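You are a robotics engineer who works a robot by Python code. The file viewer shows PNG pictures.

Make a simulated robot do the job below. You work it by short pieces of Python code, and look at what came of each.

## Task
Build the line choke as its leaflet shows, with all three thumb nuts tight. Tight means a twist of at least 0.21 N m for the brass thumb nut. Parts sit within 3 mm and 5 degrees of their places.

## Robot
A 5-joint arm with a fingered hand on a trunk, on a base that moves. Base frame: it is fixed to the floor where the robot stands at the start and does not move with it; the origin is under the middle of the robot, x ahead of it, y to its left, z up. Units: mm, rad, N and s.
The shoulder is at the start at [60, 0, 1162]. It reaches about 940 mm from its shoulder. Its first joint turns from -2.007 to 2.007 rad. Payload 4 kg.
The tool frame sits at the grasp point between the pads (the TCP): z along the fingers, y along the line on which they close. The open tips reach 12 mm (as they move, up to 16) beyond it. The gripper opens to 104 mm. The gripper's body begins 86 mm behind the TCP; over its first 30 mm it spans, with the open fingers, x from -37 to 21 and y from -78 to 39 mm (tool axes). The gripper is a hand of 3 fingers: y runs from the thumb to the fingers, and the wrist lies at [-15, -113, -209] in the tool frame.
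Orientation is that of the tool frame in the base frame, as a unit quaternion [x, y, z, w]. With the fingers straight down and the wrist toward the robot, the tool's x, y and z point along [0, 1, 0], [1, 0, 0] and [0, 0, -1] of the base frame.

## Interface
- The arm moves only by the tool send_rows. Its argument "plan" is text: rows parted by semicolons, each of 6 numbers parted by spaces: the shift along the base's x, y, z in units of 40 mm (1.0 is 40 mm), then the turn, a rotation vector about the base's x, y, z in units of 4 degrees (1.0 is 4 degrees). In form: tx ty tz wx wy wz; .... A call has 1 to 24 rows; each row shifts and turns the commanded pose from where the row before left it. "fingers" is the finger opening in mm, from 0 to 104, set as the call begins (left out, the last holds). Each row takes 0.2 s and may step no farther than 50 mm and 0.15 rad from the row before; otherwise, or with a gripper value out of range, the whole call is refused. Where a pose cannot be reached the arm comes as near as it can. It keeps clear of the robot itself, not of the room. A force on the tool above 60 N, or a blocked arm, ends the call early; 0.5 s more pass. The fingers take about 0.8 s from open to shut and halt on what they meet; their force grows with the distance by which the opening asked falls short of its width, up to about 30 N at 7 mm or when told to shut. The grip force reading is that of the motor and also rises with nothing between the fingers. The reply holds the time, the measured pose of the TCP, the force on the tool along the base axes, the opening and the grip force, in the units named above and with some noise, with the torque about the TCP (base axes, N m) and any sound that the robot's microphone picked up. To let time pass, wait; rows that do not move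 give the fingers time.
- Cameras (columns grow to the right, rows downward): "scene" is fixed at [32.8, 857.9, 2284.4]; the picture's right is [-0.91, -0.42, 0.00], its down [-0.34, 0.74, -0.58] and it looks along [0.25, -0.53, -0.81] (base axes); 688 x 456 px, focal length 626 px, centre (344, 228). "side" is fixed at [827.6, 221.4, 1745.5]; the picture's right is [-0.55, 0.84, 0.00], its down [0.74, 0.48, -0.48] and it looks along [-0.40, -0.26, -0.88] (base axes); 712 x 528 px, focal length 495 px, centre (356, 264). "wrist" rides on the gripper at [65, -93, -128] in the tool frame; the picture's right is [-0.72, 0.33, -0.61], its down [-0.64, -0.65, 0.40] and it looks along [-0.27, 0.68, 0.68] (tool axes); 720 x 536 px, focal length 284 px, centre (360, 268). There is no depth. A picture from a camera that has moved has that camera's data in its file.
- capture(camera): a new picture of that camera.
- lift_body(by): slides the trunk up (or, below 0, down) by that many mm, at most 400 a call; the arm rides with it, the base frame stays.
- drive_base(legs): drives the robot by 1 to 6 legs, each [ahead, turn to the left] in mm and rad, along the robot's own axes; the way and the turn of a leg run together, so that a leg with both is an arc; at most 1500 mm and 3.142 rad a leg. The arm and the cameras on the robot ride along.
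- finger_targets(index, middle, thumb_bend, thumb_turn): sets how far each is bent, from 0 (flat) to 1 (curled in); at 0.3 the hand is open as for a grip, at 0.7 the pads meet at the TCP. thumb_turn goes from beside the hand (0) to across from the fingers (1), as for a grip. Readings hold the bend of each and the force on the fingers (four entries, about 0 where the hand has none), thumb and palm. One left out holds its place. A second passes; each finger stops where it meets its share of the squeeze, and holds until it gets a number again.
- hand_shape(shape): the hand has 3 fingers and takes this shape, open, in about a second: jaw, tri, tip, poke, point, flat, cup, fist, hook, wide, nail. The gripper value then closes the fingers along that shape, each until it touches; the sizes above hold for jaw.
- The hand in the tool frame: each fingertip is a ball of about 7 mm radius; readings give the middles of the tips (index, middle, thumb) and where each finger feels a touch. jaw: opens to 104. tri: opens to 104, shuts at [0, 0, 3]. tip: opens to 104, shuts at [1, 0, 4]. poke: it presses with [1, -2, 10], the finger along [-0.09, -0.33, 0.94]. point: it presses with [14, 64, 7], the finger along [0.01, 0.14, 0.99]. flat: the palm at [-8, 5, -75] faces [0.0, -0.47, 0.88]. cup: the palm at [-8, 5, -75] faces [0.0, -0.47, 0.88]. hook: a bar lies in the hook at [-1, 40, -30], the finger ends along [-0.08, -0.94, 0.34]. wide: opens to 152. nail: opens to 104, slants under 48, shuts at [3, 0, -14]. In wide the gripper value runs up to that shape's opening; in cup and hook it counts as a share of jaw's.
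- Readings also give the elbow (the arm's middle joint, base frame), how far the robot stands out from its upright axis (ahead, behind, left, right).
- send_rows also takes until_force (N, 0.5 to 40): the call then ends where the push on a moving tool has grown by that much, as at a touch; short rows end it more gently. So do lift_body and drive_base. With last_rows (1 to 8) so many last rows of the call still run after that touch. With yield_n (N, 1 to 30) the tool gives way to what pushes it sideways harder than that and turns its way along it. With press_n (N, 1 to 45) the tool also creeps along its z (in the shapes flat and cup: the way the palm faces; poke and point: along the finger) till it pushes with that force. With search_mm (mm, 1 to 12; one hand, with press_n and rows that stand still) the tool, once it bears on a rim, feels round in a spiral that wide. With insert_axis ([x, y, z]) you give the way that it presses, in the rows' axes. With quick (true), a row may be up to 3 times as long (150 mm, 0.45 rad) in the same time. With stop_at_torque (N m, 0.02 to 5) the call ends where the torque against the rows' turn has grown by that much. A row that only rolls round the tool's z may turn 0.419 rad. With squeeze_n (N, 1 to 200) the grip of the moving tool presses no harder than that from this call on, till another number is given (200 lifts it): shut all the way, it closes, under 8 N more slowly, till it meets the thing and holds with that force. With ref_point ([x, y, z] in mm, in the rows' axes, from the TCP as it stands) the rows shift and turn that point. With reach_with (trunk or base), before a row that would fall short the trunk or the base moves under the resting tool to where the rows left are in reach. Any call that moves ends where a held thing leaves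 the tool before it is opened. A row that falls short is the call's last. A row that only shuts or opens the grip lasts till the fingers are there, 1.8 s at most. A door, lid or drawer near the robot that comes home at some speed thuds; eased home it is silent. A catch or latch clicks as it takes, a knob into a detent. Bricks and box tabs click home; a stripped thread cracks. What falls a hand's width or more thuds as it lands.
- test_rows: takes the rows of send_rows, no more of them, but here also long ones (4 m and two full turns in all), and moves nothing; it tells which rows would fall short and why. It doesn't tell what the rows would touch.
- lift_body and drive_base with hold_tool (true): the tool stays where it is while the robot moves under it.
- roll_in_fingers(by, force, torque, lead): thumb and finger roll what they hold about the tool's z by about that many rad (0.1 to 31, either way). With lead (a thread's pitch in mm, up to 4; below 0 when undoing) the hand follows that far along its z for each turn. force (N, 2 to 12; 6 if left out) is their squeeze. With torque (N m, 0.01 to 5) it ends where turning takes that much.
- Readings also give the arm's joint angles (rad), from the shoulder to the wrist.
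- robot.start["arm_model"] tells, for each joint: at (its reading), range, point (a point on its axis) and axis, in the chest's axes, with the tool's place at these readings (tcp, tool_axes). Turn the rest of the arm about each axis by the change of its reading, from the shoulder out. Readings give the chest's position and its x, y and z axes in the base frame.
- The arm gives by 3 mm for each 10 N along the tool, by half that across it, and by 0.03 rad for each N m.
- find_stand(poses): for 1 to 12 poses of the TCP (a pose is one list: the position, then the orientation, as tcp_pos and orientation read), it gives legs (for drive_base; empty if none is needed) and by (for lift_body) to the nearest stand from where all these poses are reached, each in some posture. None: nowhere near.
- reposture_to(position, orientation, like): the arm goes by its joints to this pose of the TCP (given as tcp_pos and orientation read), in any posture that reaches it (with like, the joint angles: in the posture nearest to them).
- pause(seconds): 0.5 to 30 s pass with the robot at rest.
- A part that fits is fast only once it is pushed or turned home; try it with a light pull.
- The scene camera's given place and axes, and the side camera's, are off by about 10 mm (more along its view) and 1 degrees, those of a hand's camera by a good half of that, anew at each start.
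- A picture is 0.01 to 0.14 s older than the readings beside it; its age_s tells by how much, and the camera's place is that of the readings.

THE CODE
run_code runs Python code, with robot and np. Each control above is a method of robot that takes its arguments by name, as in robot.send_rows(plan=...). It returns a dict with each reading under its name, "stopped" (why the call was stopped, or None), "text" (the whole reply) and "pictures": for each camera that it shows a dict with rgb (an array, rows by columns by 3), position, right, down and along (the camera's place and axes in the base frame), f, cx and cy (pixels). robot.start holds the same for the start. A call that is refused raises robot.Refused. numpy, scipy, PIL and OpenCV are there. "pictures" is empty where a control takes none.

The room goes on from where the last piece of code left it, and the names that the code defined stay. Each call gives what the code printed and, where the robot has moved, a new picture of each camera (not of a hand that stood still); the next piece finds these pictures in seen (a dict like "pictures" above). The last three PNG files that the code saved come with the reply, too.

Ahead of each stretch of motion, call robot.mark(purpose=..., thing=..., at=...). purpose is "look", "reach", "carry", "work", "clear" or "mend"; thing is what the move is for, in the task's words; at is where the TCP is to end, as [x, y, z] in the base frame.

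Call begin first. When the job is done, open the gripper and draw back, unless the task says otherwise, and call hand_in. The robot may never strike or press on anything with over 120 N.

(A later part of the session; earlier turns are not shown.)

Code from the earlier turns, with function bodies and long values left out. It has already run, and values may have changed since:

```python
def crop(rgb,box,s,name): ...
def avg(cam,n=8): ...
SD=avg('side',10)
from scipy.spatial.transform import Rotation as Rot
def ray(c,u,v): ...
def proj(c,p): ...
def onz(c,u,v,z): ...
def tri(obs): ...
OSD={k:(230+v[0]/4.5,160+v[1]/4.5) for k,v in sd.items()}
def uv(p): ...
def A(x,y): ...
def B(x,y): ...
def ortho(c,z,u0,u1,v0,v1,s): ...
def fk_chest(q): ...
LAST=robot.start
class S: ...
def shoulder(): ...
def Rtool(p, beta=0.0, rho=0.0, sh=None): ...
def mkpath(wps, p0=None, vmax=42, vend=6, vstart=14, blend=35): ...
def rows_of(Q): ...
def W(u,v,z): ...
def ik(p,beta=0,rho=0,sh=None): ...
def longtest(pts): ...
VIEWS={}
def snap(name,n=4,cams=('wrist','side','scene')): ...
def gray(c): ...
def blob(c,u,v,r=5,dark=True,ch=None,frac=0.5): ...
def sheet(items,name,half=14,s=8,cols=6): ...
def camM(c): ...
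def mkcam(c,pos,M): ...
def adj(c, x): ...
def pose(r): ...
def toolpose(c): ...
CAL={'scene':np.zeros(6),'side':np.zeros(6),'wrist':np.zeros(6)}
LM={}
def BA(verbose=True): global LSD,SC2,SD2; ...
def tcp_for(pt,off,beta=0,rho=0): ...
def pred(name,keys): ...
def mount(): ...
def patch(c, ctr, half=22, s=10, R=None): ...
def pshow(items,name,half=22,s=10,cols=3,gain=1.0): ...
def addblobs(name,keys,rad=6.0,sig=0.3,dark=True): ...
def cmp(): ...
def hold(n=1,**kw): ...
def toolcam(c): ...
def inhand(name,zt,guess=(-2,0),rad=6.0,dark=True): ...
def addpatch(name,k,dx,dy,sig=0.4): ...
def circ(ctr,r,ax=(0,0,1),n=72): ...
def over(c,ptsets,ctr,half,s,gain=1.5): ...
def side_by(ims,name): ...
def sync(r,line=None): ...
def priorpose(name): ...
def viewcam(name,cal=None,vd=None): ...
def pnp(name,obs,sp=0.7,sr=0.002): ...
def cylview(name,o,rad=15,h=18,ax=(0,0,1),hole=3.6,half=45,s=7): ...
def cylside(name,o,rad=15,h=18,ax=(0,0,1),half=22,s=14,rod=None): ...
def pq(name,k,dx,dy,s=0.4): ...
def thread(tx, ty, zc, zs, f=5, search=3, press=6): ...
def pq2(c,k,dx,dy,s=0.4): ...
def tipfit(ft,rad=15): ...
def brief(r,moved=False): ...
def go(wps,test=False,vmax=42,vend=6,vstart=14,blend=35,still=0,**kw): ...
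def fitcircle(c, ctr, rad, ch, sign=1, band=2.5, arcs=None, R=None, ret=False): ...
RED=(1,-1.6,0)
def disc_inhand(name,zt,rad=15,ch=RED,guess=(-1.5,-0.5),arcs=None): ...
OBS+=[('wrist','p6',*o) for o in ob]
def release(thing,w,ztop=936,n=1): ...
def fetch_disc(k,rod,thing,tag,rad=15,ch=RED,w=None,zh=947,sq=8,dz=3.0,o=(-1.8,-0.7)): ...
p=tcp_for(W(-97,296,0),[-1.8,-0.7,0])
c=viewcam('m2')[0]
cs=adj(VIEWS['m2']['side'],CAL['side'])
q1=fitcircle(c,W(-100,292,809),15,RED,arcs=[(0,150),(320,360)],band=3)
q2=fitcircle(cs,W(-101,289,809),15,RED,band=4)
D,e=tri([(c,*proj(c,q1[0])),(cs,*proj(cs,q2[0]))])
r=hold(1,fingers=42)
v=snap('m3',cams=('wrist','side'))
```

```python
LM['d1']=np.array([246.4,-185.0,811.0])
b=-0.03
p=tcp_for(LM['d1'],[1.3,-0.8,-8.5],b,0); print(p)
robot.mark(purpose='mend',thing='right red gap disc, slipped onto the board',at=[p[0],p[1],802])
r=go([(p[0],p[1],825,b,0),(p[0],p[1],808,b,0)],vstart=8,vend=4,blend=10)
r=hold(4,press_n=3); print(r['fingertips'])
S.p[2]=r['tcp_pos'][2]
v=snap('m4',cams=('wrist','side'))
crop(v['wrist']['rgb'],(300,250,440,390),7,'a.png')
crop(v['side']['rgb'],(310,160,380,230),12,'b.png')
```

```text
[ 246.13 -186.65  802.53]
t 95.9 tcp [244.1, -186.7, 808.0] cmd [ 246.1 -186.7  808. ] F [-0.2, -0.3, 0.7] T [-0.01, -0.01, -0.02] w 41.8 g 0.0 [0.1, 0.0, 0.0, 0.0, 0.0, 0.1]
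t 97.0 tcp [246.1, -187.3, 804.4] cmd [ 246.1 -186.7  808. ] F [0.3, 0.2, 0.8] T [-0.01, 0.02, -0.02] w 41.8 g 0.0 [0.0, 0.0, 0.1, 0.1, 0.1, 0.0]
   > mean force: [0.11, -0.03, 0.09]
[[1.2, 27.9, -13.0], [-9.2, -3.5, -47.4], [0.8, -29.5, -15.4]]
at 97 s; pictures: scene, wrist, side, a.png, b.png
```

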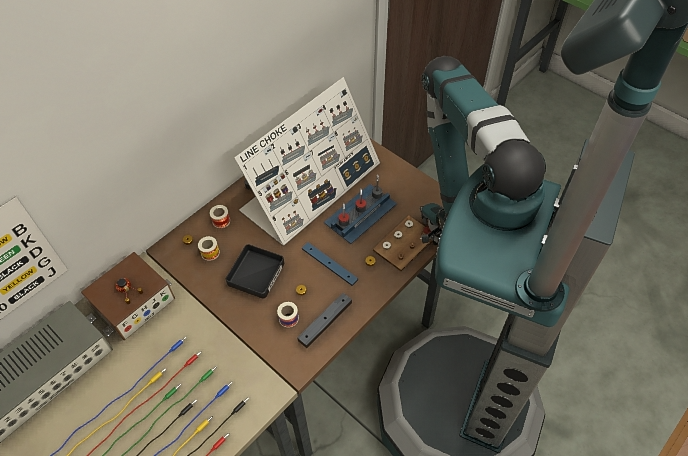

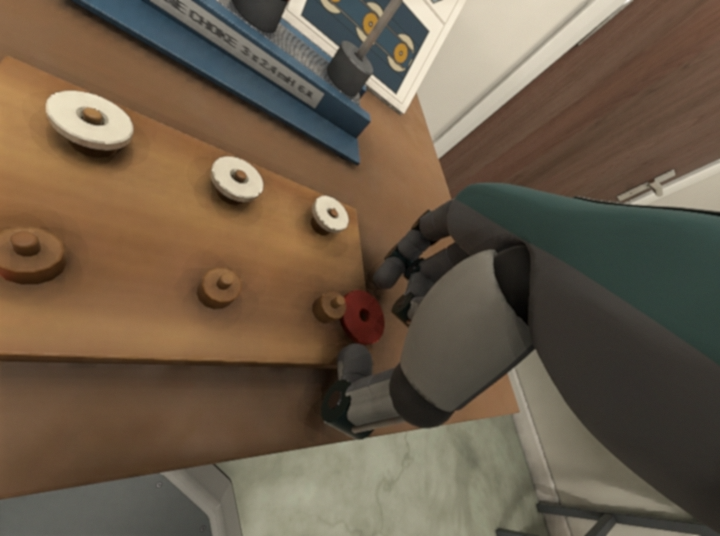

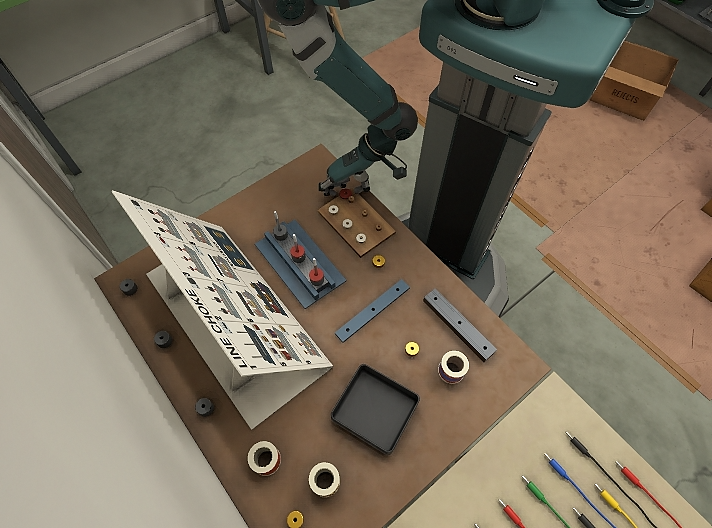

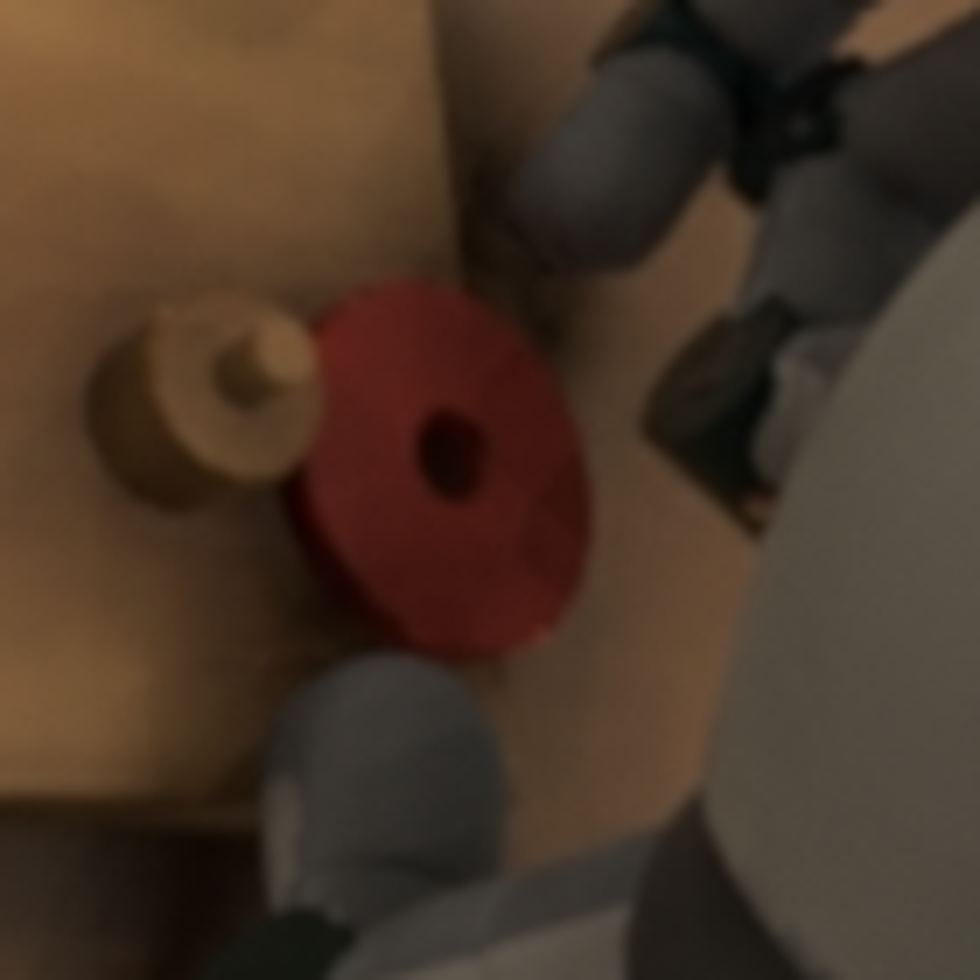

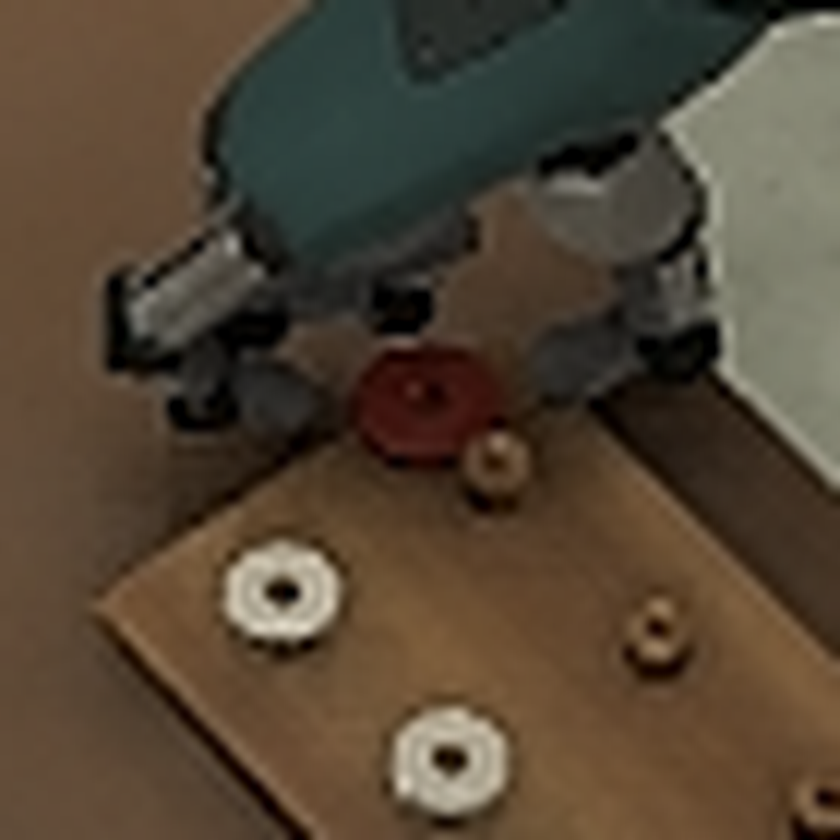

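```python
r=hold(5,press_n=3); print(r['fingertips'])
S.p[2]=r['tcp_pos'][2]
v=snap('m5',cams=('wrist','side')); c,pp,R=viewcam('m5')
q=fitcircle(c,LM['d1'],15,RED,arcs=[(0,150),(230,360)]); print(q,R.T@(q[0]-pp))
cs=adj(v['side'],CAL['side']); q2=fitcircle(cs,LM['d1'],15,RED,band=4); D,e=tri([(c,*proj(c,q[0])),(cs,*proj(cs,q2[0]))]); print(D,R.T@(D-pp),e)
crop(v['wrist']['rgb'],(300,250,440,390),7,'a.png')
```

```text
t 98.2 tcp [244.8, -185.5, 804.2] cmd [ 246.1 -186.7  804.4] F [-0.3, 0.0, 2.2] T [0.03, 0.05, 0.02] w 41.5 g 0.1 [0.0, 0.1, 0.1, 0.0, 2.4, 0.0]
   > mean force: [-0.19, 0.24, 2.06]
   > touch: [-, -, [-2.0, -26.4, -7.5]]
[[1.2, 27.9, -13.0], [-9.2, -3.5, -47.4], [0.8, -29.5, -15.4]]
(array([ 246.67, -185.69,  811.  ]), np.float64(15.284497261832815), np.float64(0.13193088938056086)) [ 1.49  0.73 -6.71]
[ 246.62 -184.25  812.12] [ 2.41 -0.35 -7.86] [array([-0.51, -0.08]), array([-0.04, -0.11])]
at 98 s; pictures: scene, wrist, side, a.png
```

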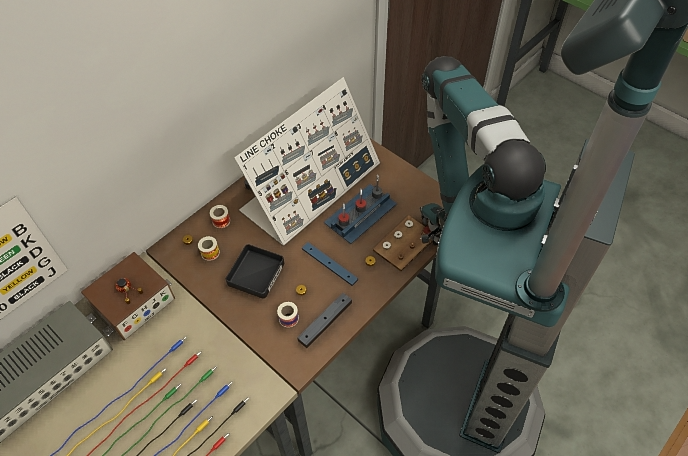

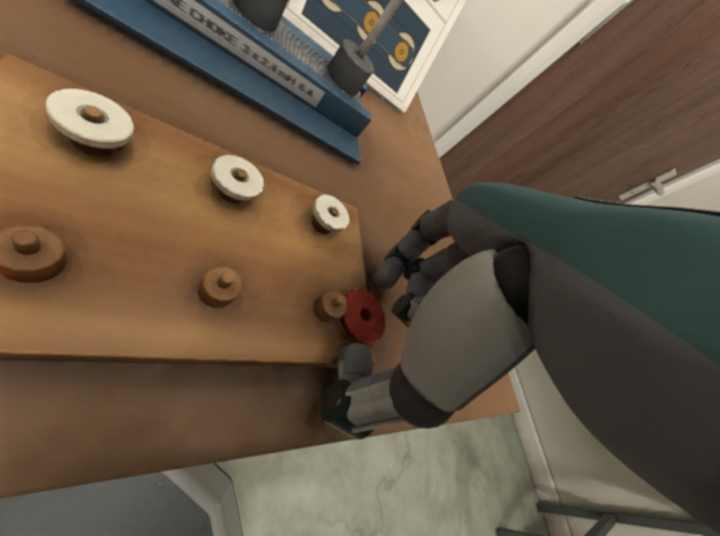

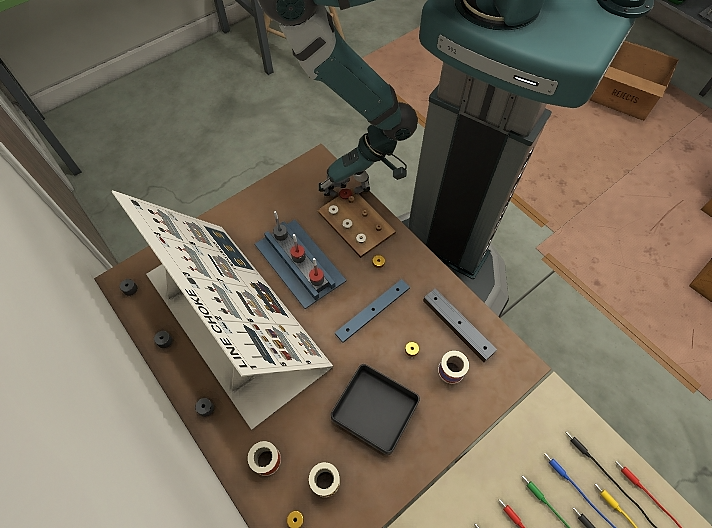

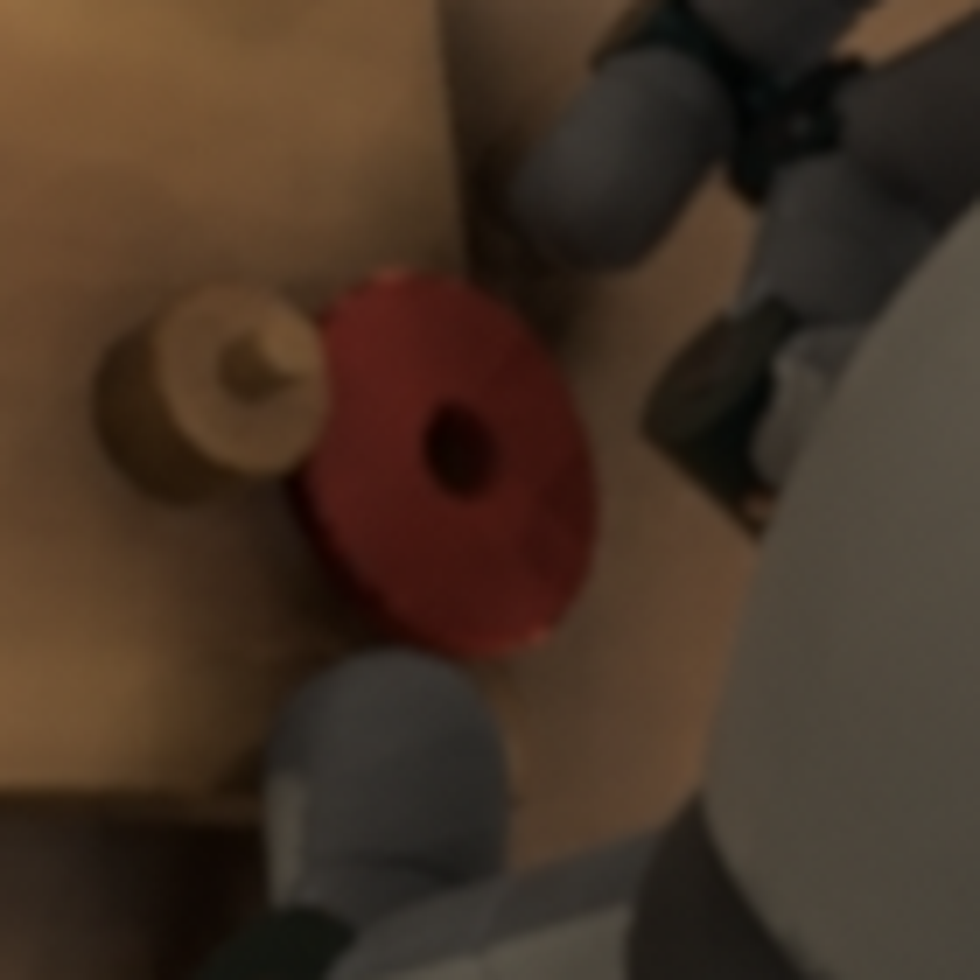

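```python
r=hold(10,fingers=0,squeeze_n=5,press_n=3); print(r['fingertips'])
S.p[2]=r['tcp_pos'][2]
v=snap('m6',cams=('wrist','side'))
crop(v['wrist']['rgb'],(300,250,440,390),7,'a.png')
crop(v['side']['rgb'],(310,160,380,230),12,'b.png')
```

```text
t 101.5 tcp [245.1, -185.8, 804.6] cmd [ 246.1 -186.7  804.2] F [0.1, 0.6, 3.4] T [0.01, -0.05, 0.02] w 24.1 g 4.9 [4.6, 0.0, 0.1, 0.0, 5.2, 0.0]
   > mean force: [-0.47, 0.12, 3.66]
   > touch: [[5.4, 13.2, -8.2], -, [3.1, -16.4, -8.8]]
[[2.1, 16.5, -14.5], [-8.4, -2.4, -55.5], [2.2, -21.3, -14.6]]
at 102 s; pictures: scene, wrist, side, a.png, b.png
```

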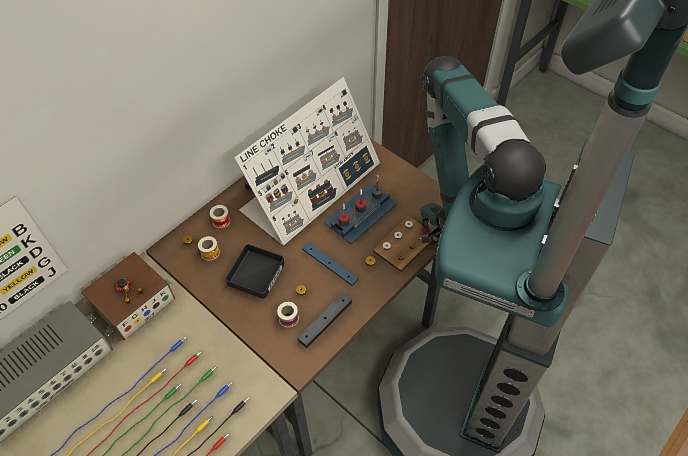

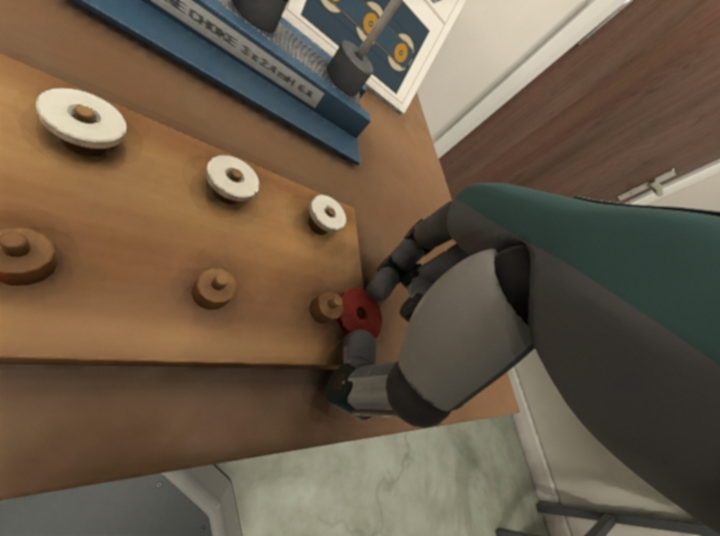

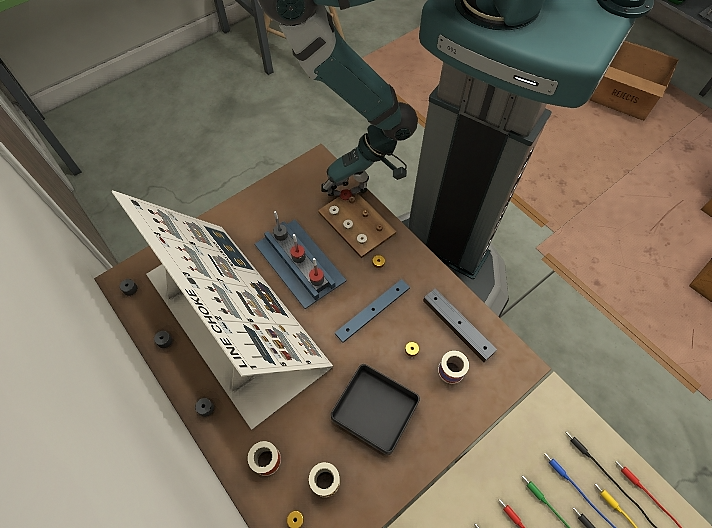

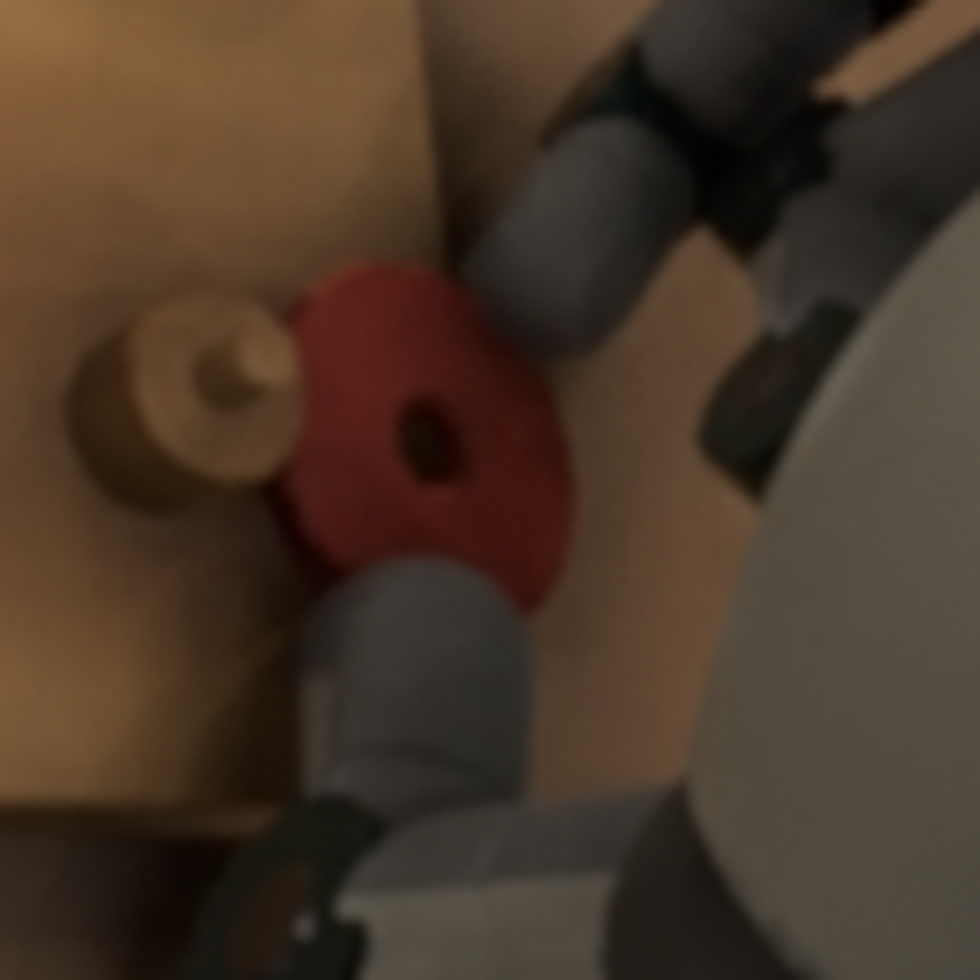

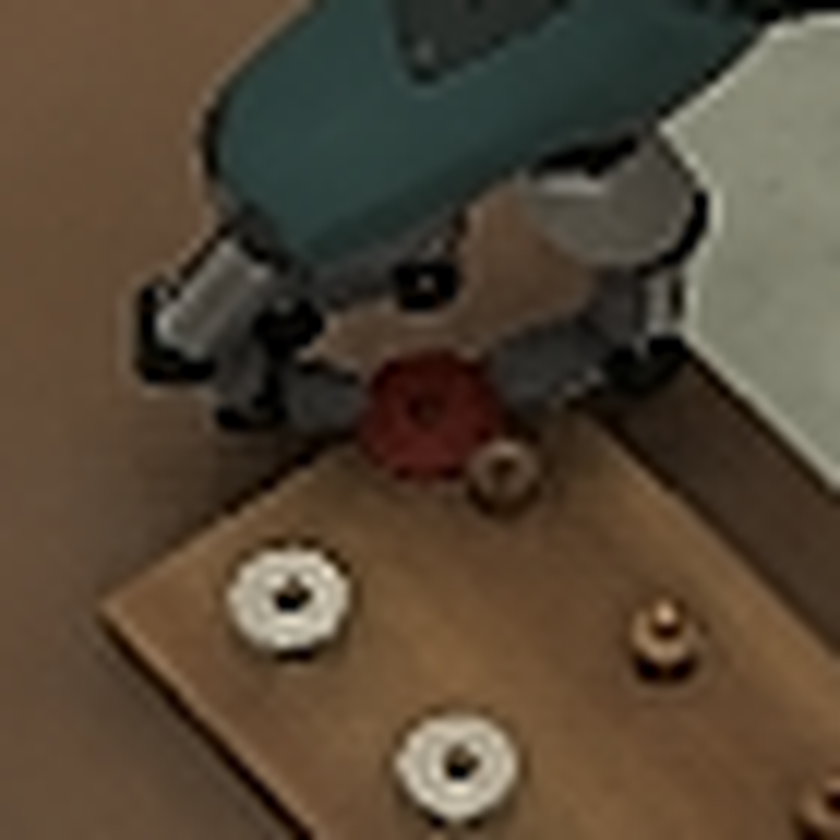

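```python
S.p[2]=803.0; S.nz=0
r=go([(S.p[0],S.p[1],835)],vmax=8,vstart=4,vend=6); print(r['fingertips'])
v=snap('m7',cams=('wrist','side'))
off,rr,e=disc_inhand('m7',-9,guess=(3,-1.5),arcs=[(0,70),(115,230),(310,360)]); print(off,rr,e)
side_by([cylview('m7',off-[0,0,1.5],h=3,hole=4),cylside('m7',off-[0,0,1.5],h=3)],'b.png')
```

```text
t 103.0 tcp [245.5, -187.5, 834.1] cmd [ 246.1 -186.7  834.1] F [-0.2, -0.6, 0.8] T [0.02, 0.04, -0.03] w 23.2 g 2.9 [2.9, 0.1, 0.0, 0.0, 2.9, 0.0]
   > touch: [[4.1, 12.7, -7.0], -, [2.9, -16.5, -7.7]]
[[2.1, 16.5, -14.5], [-8.1, -2.4, -53.8], [2.2, -21.3, -14.6]]
[ 6.39 -3.34 -9.  ] 14.860064549788055 0.0746444057799085
at 103 s; pictures: scene, wrist, side, b.png
```

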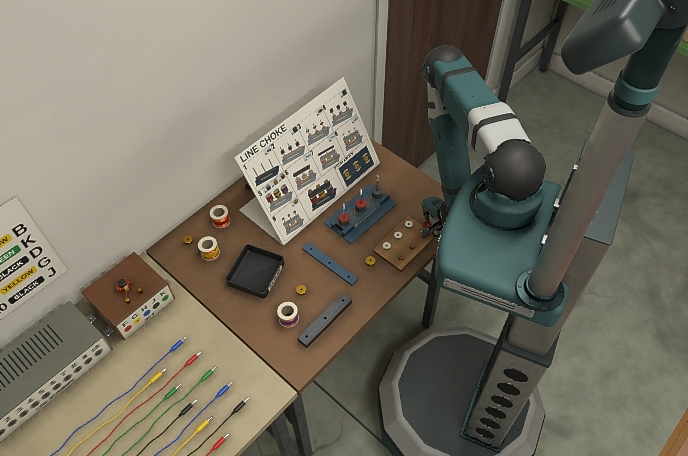

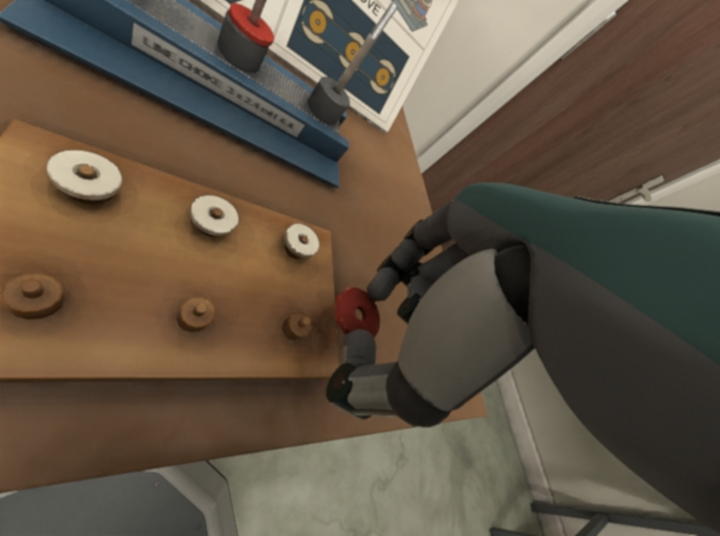

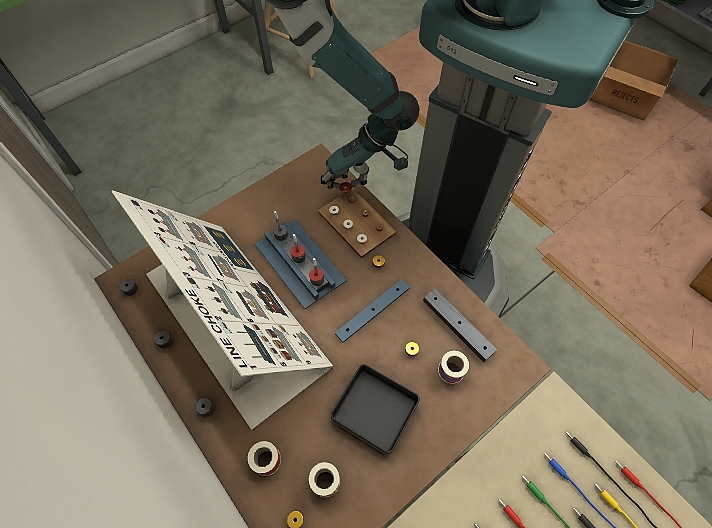

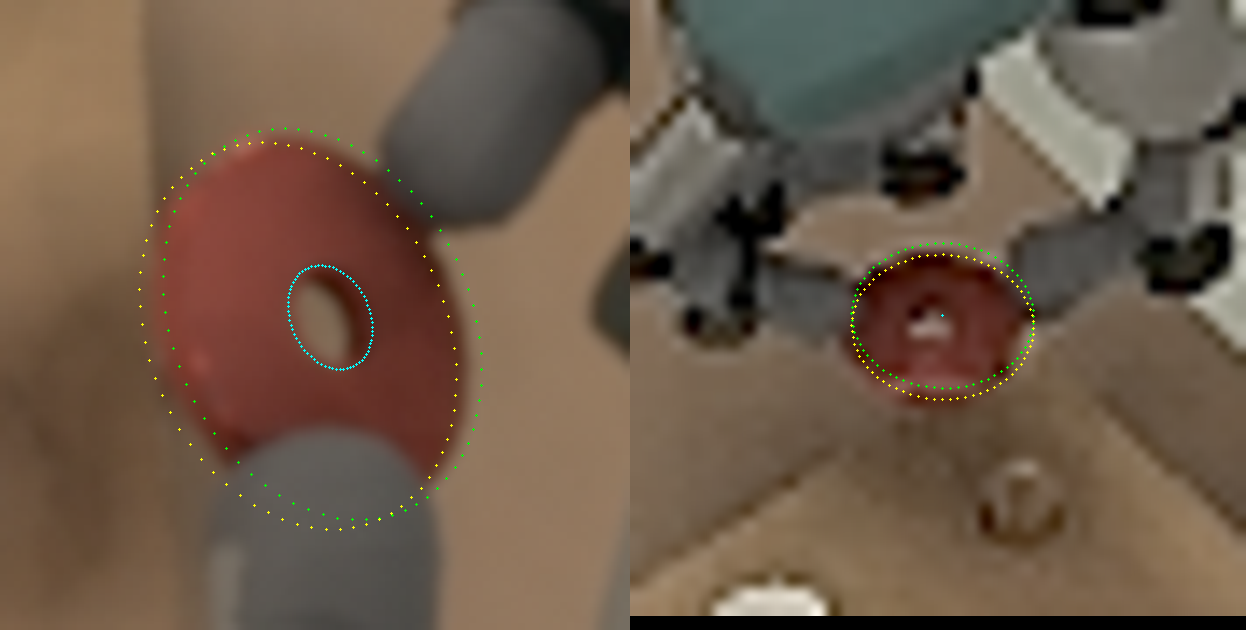

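```python
ARCN=[(0,70),(115,230),(310,360)]
off,rr,e=disc_inhand('m7',-7.7,guess=(5,-2),arcs=ARCN); print(off)
p=tcp_for(LM['t1'],off,S.beta,0); a=S.p.copy(); dirn=(p-a)[:2]; dirn/=np.linalg.norm(dirn)
robot.mark(purpose='carry',thing='right red gap disc onto the right rod',at=[p[0],p[1],841])
r=go([(*(a[:2]+25*dirn),875),(*(p[:2]-75*dirn),934),(p[0],p[1],936)],blend=45,vstart=8,vmax=30,vend=3,still=1); print(r['fingertips'])
v=snap('p9',cams=('wrist','side')); c,pp,R=viewcam('p9'); off,rr,e=disc_inhand('p9',-7.7,guess=(5,-2),arcs=ARCN); print(off,rr,e,pp+R@off-LM['t1'])
pshow([(c,LM[k],[2.2,3],k) for k in ['t1','t2','t3']],'a.png',gain=1.2,half=16,cols=4)
side_by([cylview('p9',off-[0,0,1.5],h=3,hole=4),cylside('p9',off-[0,0,1.5],h=3,rod='t1')],'b.png')
```

```text
[ 5.74 -2.34 -7.7 ]
t 105.6 tcp [426.3, -241.0, 935.5] cmd [ 427.8 -241.   935.8] F [0.6, -0.3, -0.2] T [0.04, -0.03, 0.02] w 22.9 g 3.0 [2.5, 0.1, 0.0, 0.0, 2.5, 0.0]
   > touch: [[2.5, 12.8, -7.0], -, [2.7, -15.8, -7.9]]
[[2.1, 16.5, -14.5], [-8.1, -2.4, -53.8], [2.2, -21.3, -14.6]]
[ 6.36 -2.5  -7.7 ] 14.882101951340626 0.0693178544643338 [-0.42  0.24 28.49]
at 106 s; pictures: scene, wrist, side, a.png, b.png
```

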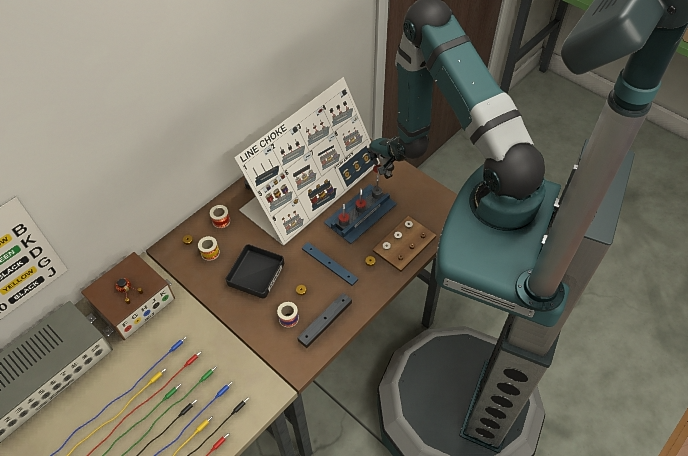

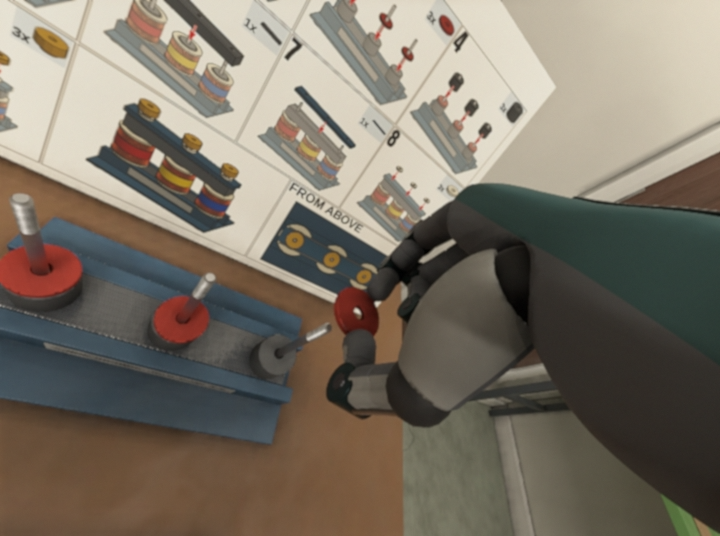

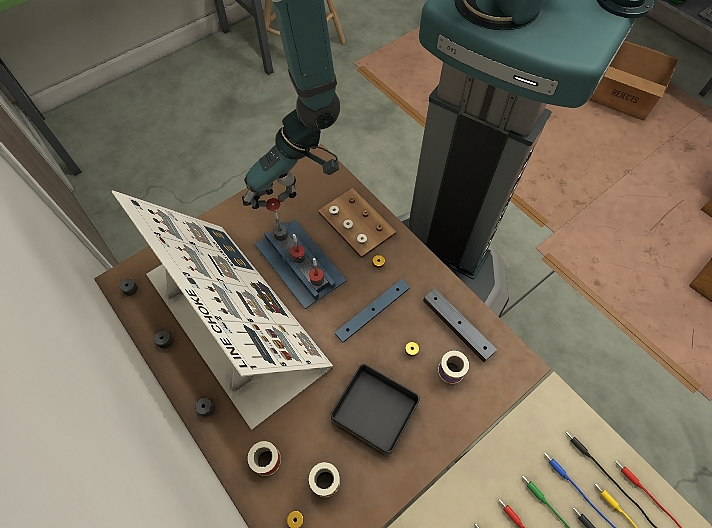

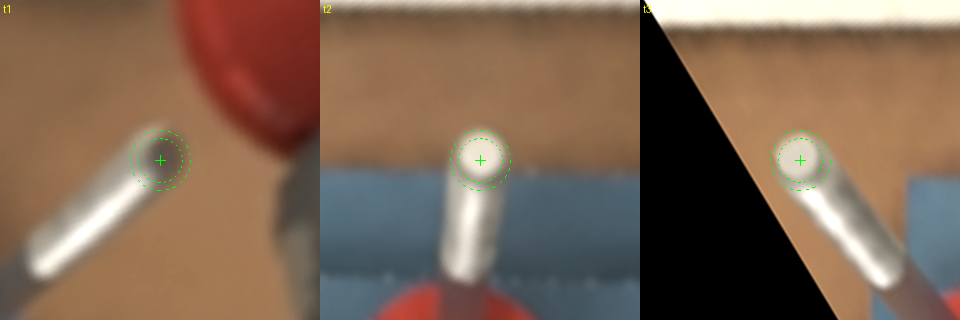

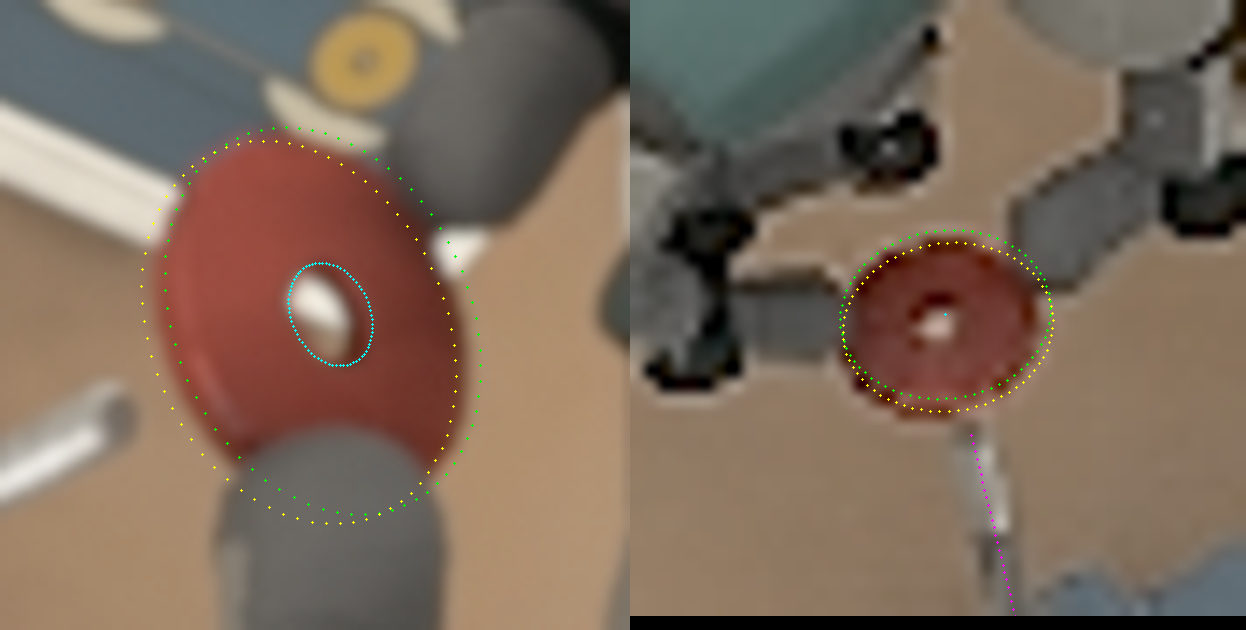

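```python
ob=[pq('p9','t1',0.1,0.4),pq('p9','t2',0.05,0.3),pq('p9','t3',-0.1,0.1)]
pnp('p9',ob); OBS+=[('wrist','p9',*o) for o in ob]
c,pp,R=viewcam('p9'); off,rr,e=disc_inhand('p9',-7.0,guess=(5,-2),arcs=ARCN); d=LM['t1']-(pp+R@off); print(off,pp-S.p,d)
tx,ty=S.p[:2]+d[:2]+0.4*(pp-S.p)[:2]; print(tx,ty)
r=thread(tx,ty,910.5,841,f=2.5)
```

```text
pnp [-0.19  0.04 -0.24] [ 0.01 -0.   -0.06] res [ 0.01  0.38 -0.4   0.17  0.25 -0.29]
[ 6.01 -1.96 -7.  ] [-0.85 -0.29  0.54] [  0.35   0.32 -27.57]
427.79214412337444 -240.77141031723153
t 106.5 tcp [427.5, -242.0, 914.4] cmd [ 427.8 -240.8  914.5] F [-0.2, 0.0, -0.3] T [-0.02, -0.03, -0.03] w 22.9 g 2.7 [2.5, 0.1, 0.0, 0.1, 2.5, 0.0]
   > touch: [[2.1, 13.4, -8.9], -, [3.1, -16.3, -8.8]]
t 110.5 tcp [426.5, -240.6, 843.8] cmd [ 427.8 -240.8  843.8] F [0.0, -0.4, -0.2] T [0.02, -0.01, 0.02] w 23.3 g 2.6 [3.1, 0.0, 0.1, 0.0, 2.4, 0.0]
   > touch: [[4.6, 13.7, -8.1], -, [5.3, -15.5, -8.5]]
   > stopped in row 17: the force on the tool changed by as much as was asked; the commanded pose now lies on the row's line, as far along as the tool got
at 111 s; pictures: scene, wrist, side
```

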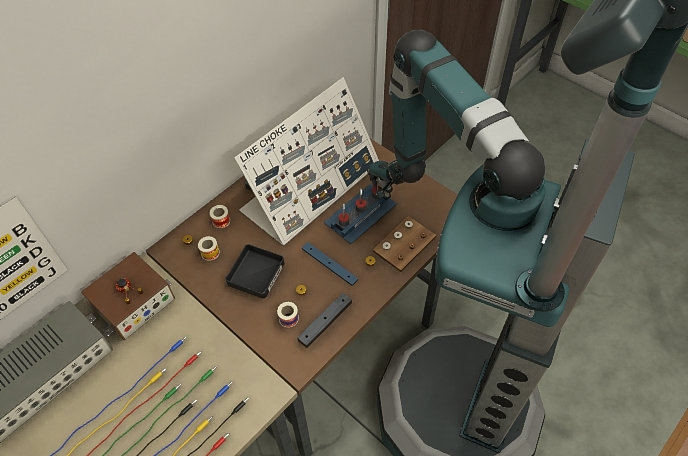

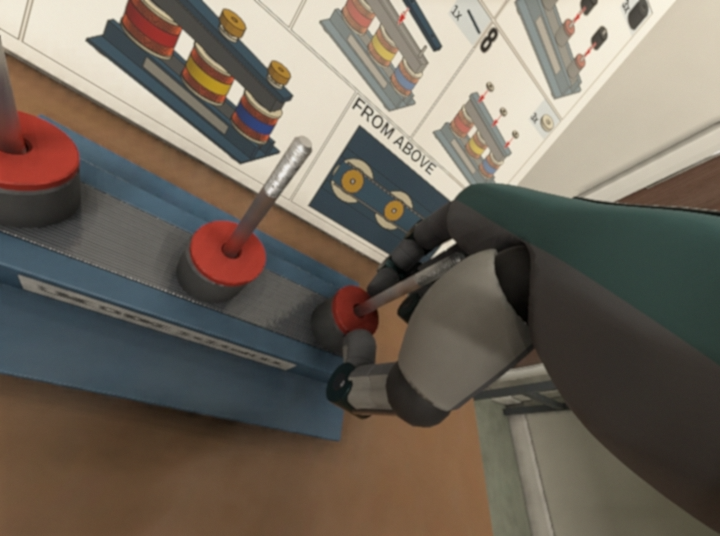

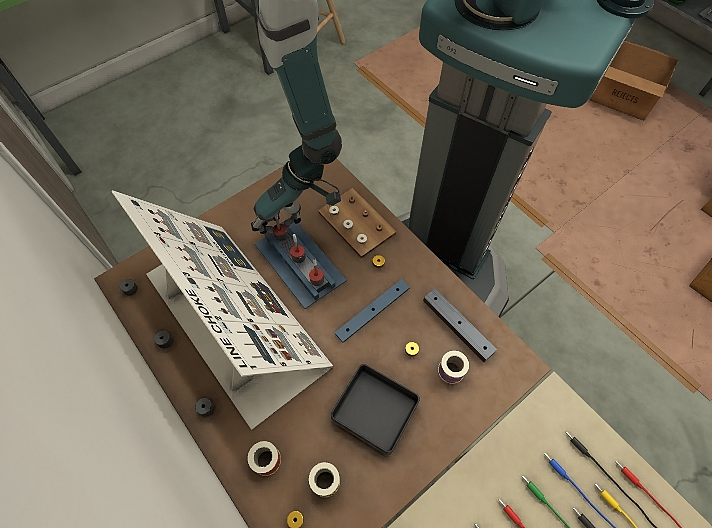

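```python
robot.mark(purpose='clear',thing='right red gap disc',at=[S.p[0],S.p[1],945])
r=hold(2,fingers=42); r=go([(S.p[0],S.p[1],945)])
v=snap('q1'); c=viewcam('q1')[0]
crop(v['wrist']['rgb'],(0,0,720,536),2,'a.png')
BA()
for k in ['t1','t2','t3','Ltl','Ltr','Lbr','L1','L4','cr','cy','cp','n1','n2','n3','y1','y2','y3','b1','b2','b3']: print(k,uv(LM[k]),LSD[k])
for n,(a,b),z in [('fD',(80+164/3.5,250+123/3.5),821),('fE',(80+286/3.5,250+306/3.5),821),('fF',(80+431/3.5,250+546/3.5),821)]:
    q=blob(SD,a,b,3.5); LM[n]=onz(SD2,*q,z); print(n,q,uv(LM[n])); OSD[n]=q
for n,(a,b),z in [('farR',(80+51/3.5,250+100/3.5),802),('faredge',(80+590/3.5,250+970/3.5),802),('nearR',(321,144.5),802),('nearL',(552,370),802),('footR',(80+232/3.5,250+82/3.5),804),('footL',(253,428),804),('gusL',(80+530/3.5,250+495/3.5),804),('gusR',(80+310/3.5,250+172/3.5),804)]:
    p=onz(SD2,a,b,z); print(n,uv(p))
crop(SD['rgb'],(130,250,290,440),7,'b.png')
```

```text
t 111.9 tcp [426.6, -240.5, 843.8] cmd [ 427.8 -240.8  843.8] F [0.4, -0.3, -0.7] T [0.03, 0.02, 0.0] w 41.2 g 0.2 [0.0, 0.1, 0.0, 0.1, 0.0, 0.1]
   > mean force: [-0.1, -0.12, 0.39]
t 113.4 tcp [427.7, -240.4, 943.0] cmd [ 427.8 -240.8  943. ] F [-0.3, -0.4, -0.6] T [-0.02, -0.03, -0.06] w 41.2 g 0.1 [0.0, 0.0, 0.0, 0.0, 0.0, 0.0]
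cost 32.4 n 401
scene [12.81  0.44 -5.74] [-0.23 -0.25  0.81] sd [5.21 5.51 3.05] [0.18 0.17 0.11]
side [ -1.22   0.1  -13.77] [0.58 0.21 0.08] sd [2.97 3.02 1.89] [0.16 0.16 0.12]
wrist [-0.7   2.51  7.36] [-0.07 -0.01 -0.03] sd [0.58 0.62 0.96] [0.1  0.11 0.08]
t1 [-89.65 480.84 915.93] [0.57 0.81 1.06]
t2 [-19.63 482.63 915.9 ] [0.56 0.77 1.06]
t3 [ 50.4  484.35 915.92] [0.59 0.75 1.06]
Ltl [ 213.16  721.53 1063.98] [1.3  1.99 3.11]
Ltr [-206.74  719.42 1064.57] [1.33 2.95 3.13]
Lbr [-205.34  566.89  806.29] [1.13 1.86 2.45]
L1 [213.2  569.42 805.52] [1.33 1.7  3.51]
L4 [214.27 757.29 806.62] [1.42 2.07 4.08]
cr [276.67 769.02 844.19] [1.43 1.73 2.19]
cy [370.51 707.51 844.19] [1.46 1.6  2.2 ]
cp [365.98 392.17 844.19] [1.41 1.31 2.19]
n1 [ 90.32 348.17 813.69] [0.68 0.73 1.21]
n2 [286.13 425.47 813.68] [0.96 0.95 1.22]
n3 [387.45 783.87 813.68] [1.37 1.47 1.22]
y1 [236.8  316.41 818.9 ] [0.8  0.75 1.26]
y2 [306.73 315.45 818.9 ] [0.98 0.9  1.26]
y3 [377.07 314.19 818.9 ] [1.08 0.97 1.26]
b1 [172.34 500.   806.69] [0.74 0.85 1.2 ]
b2 [169.9  430.07 806.66] [0.67 0.76 1.2 ]
b3 [167.47 359.87 806.7 ] [0.73 0.75 1.2 ]
fD (126.77331511702748, 285.0259569877792) [-194.84  803.94  821.  ]
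fE (161.65209298247368, 337.8119896113915) [-42.99 803.11 821.  ]
fF (203.37148845206926, 406.0078663333897) [126.41 807.01 821.  ]
farR [-266.49  852.85  802.  ]
faredge [345.34 852.97 802.  ]
nearR [-266.15  238.94  802.  ]
nearL [490.12 236.87 802.  ]
footR [-206.26  759.55  804.  ]
footL [213.24 757.34 804.  ]
gusL [129.87 752.29 804.  ]
gusR [-120.81  751.66  804.  ]
at 113 s; pictures: scene, wrist, side, a.png, b.png
```

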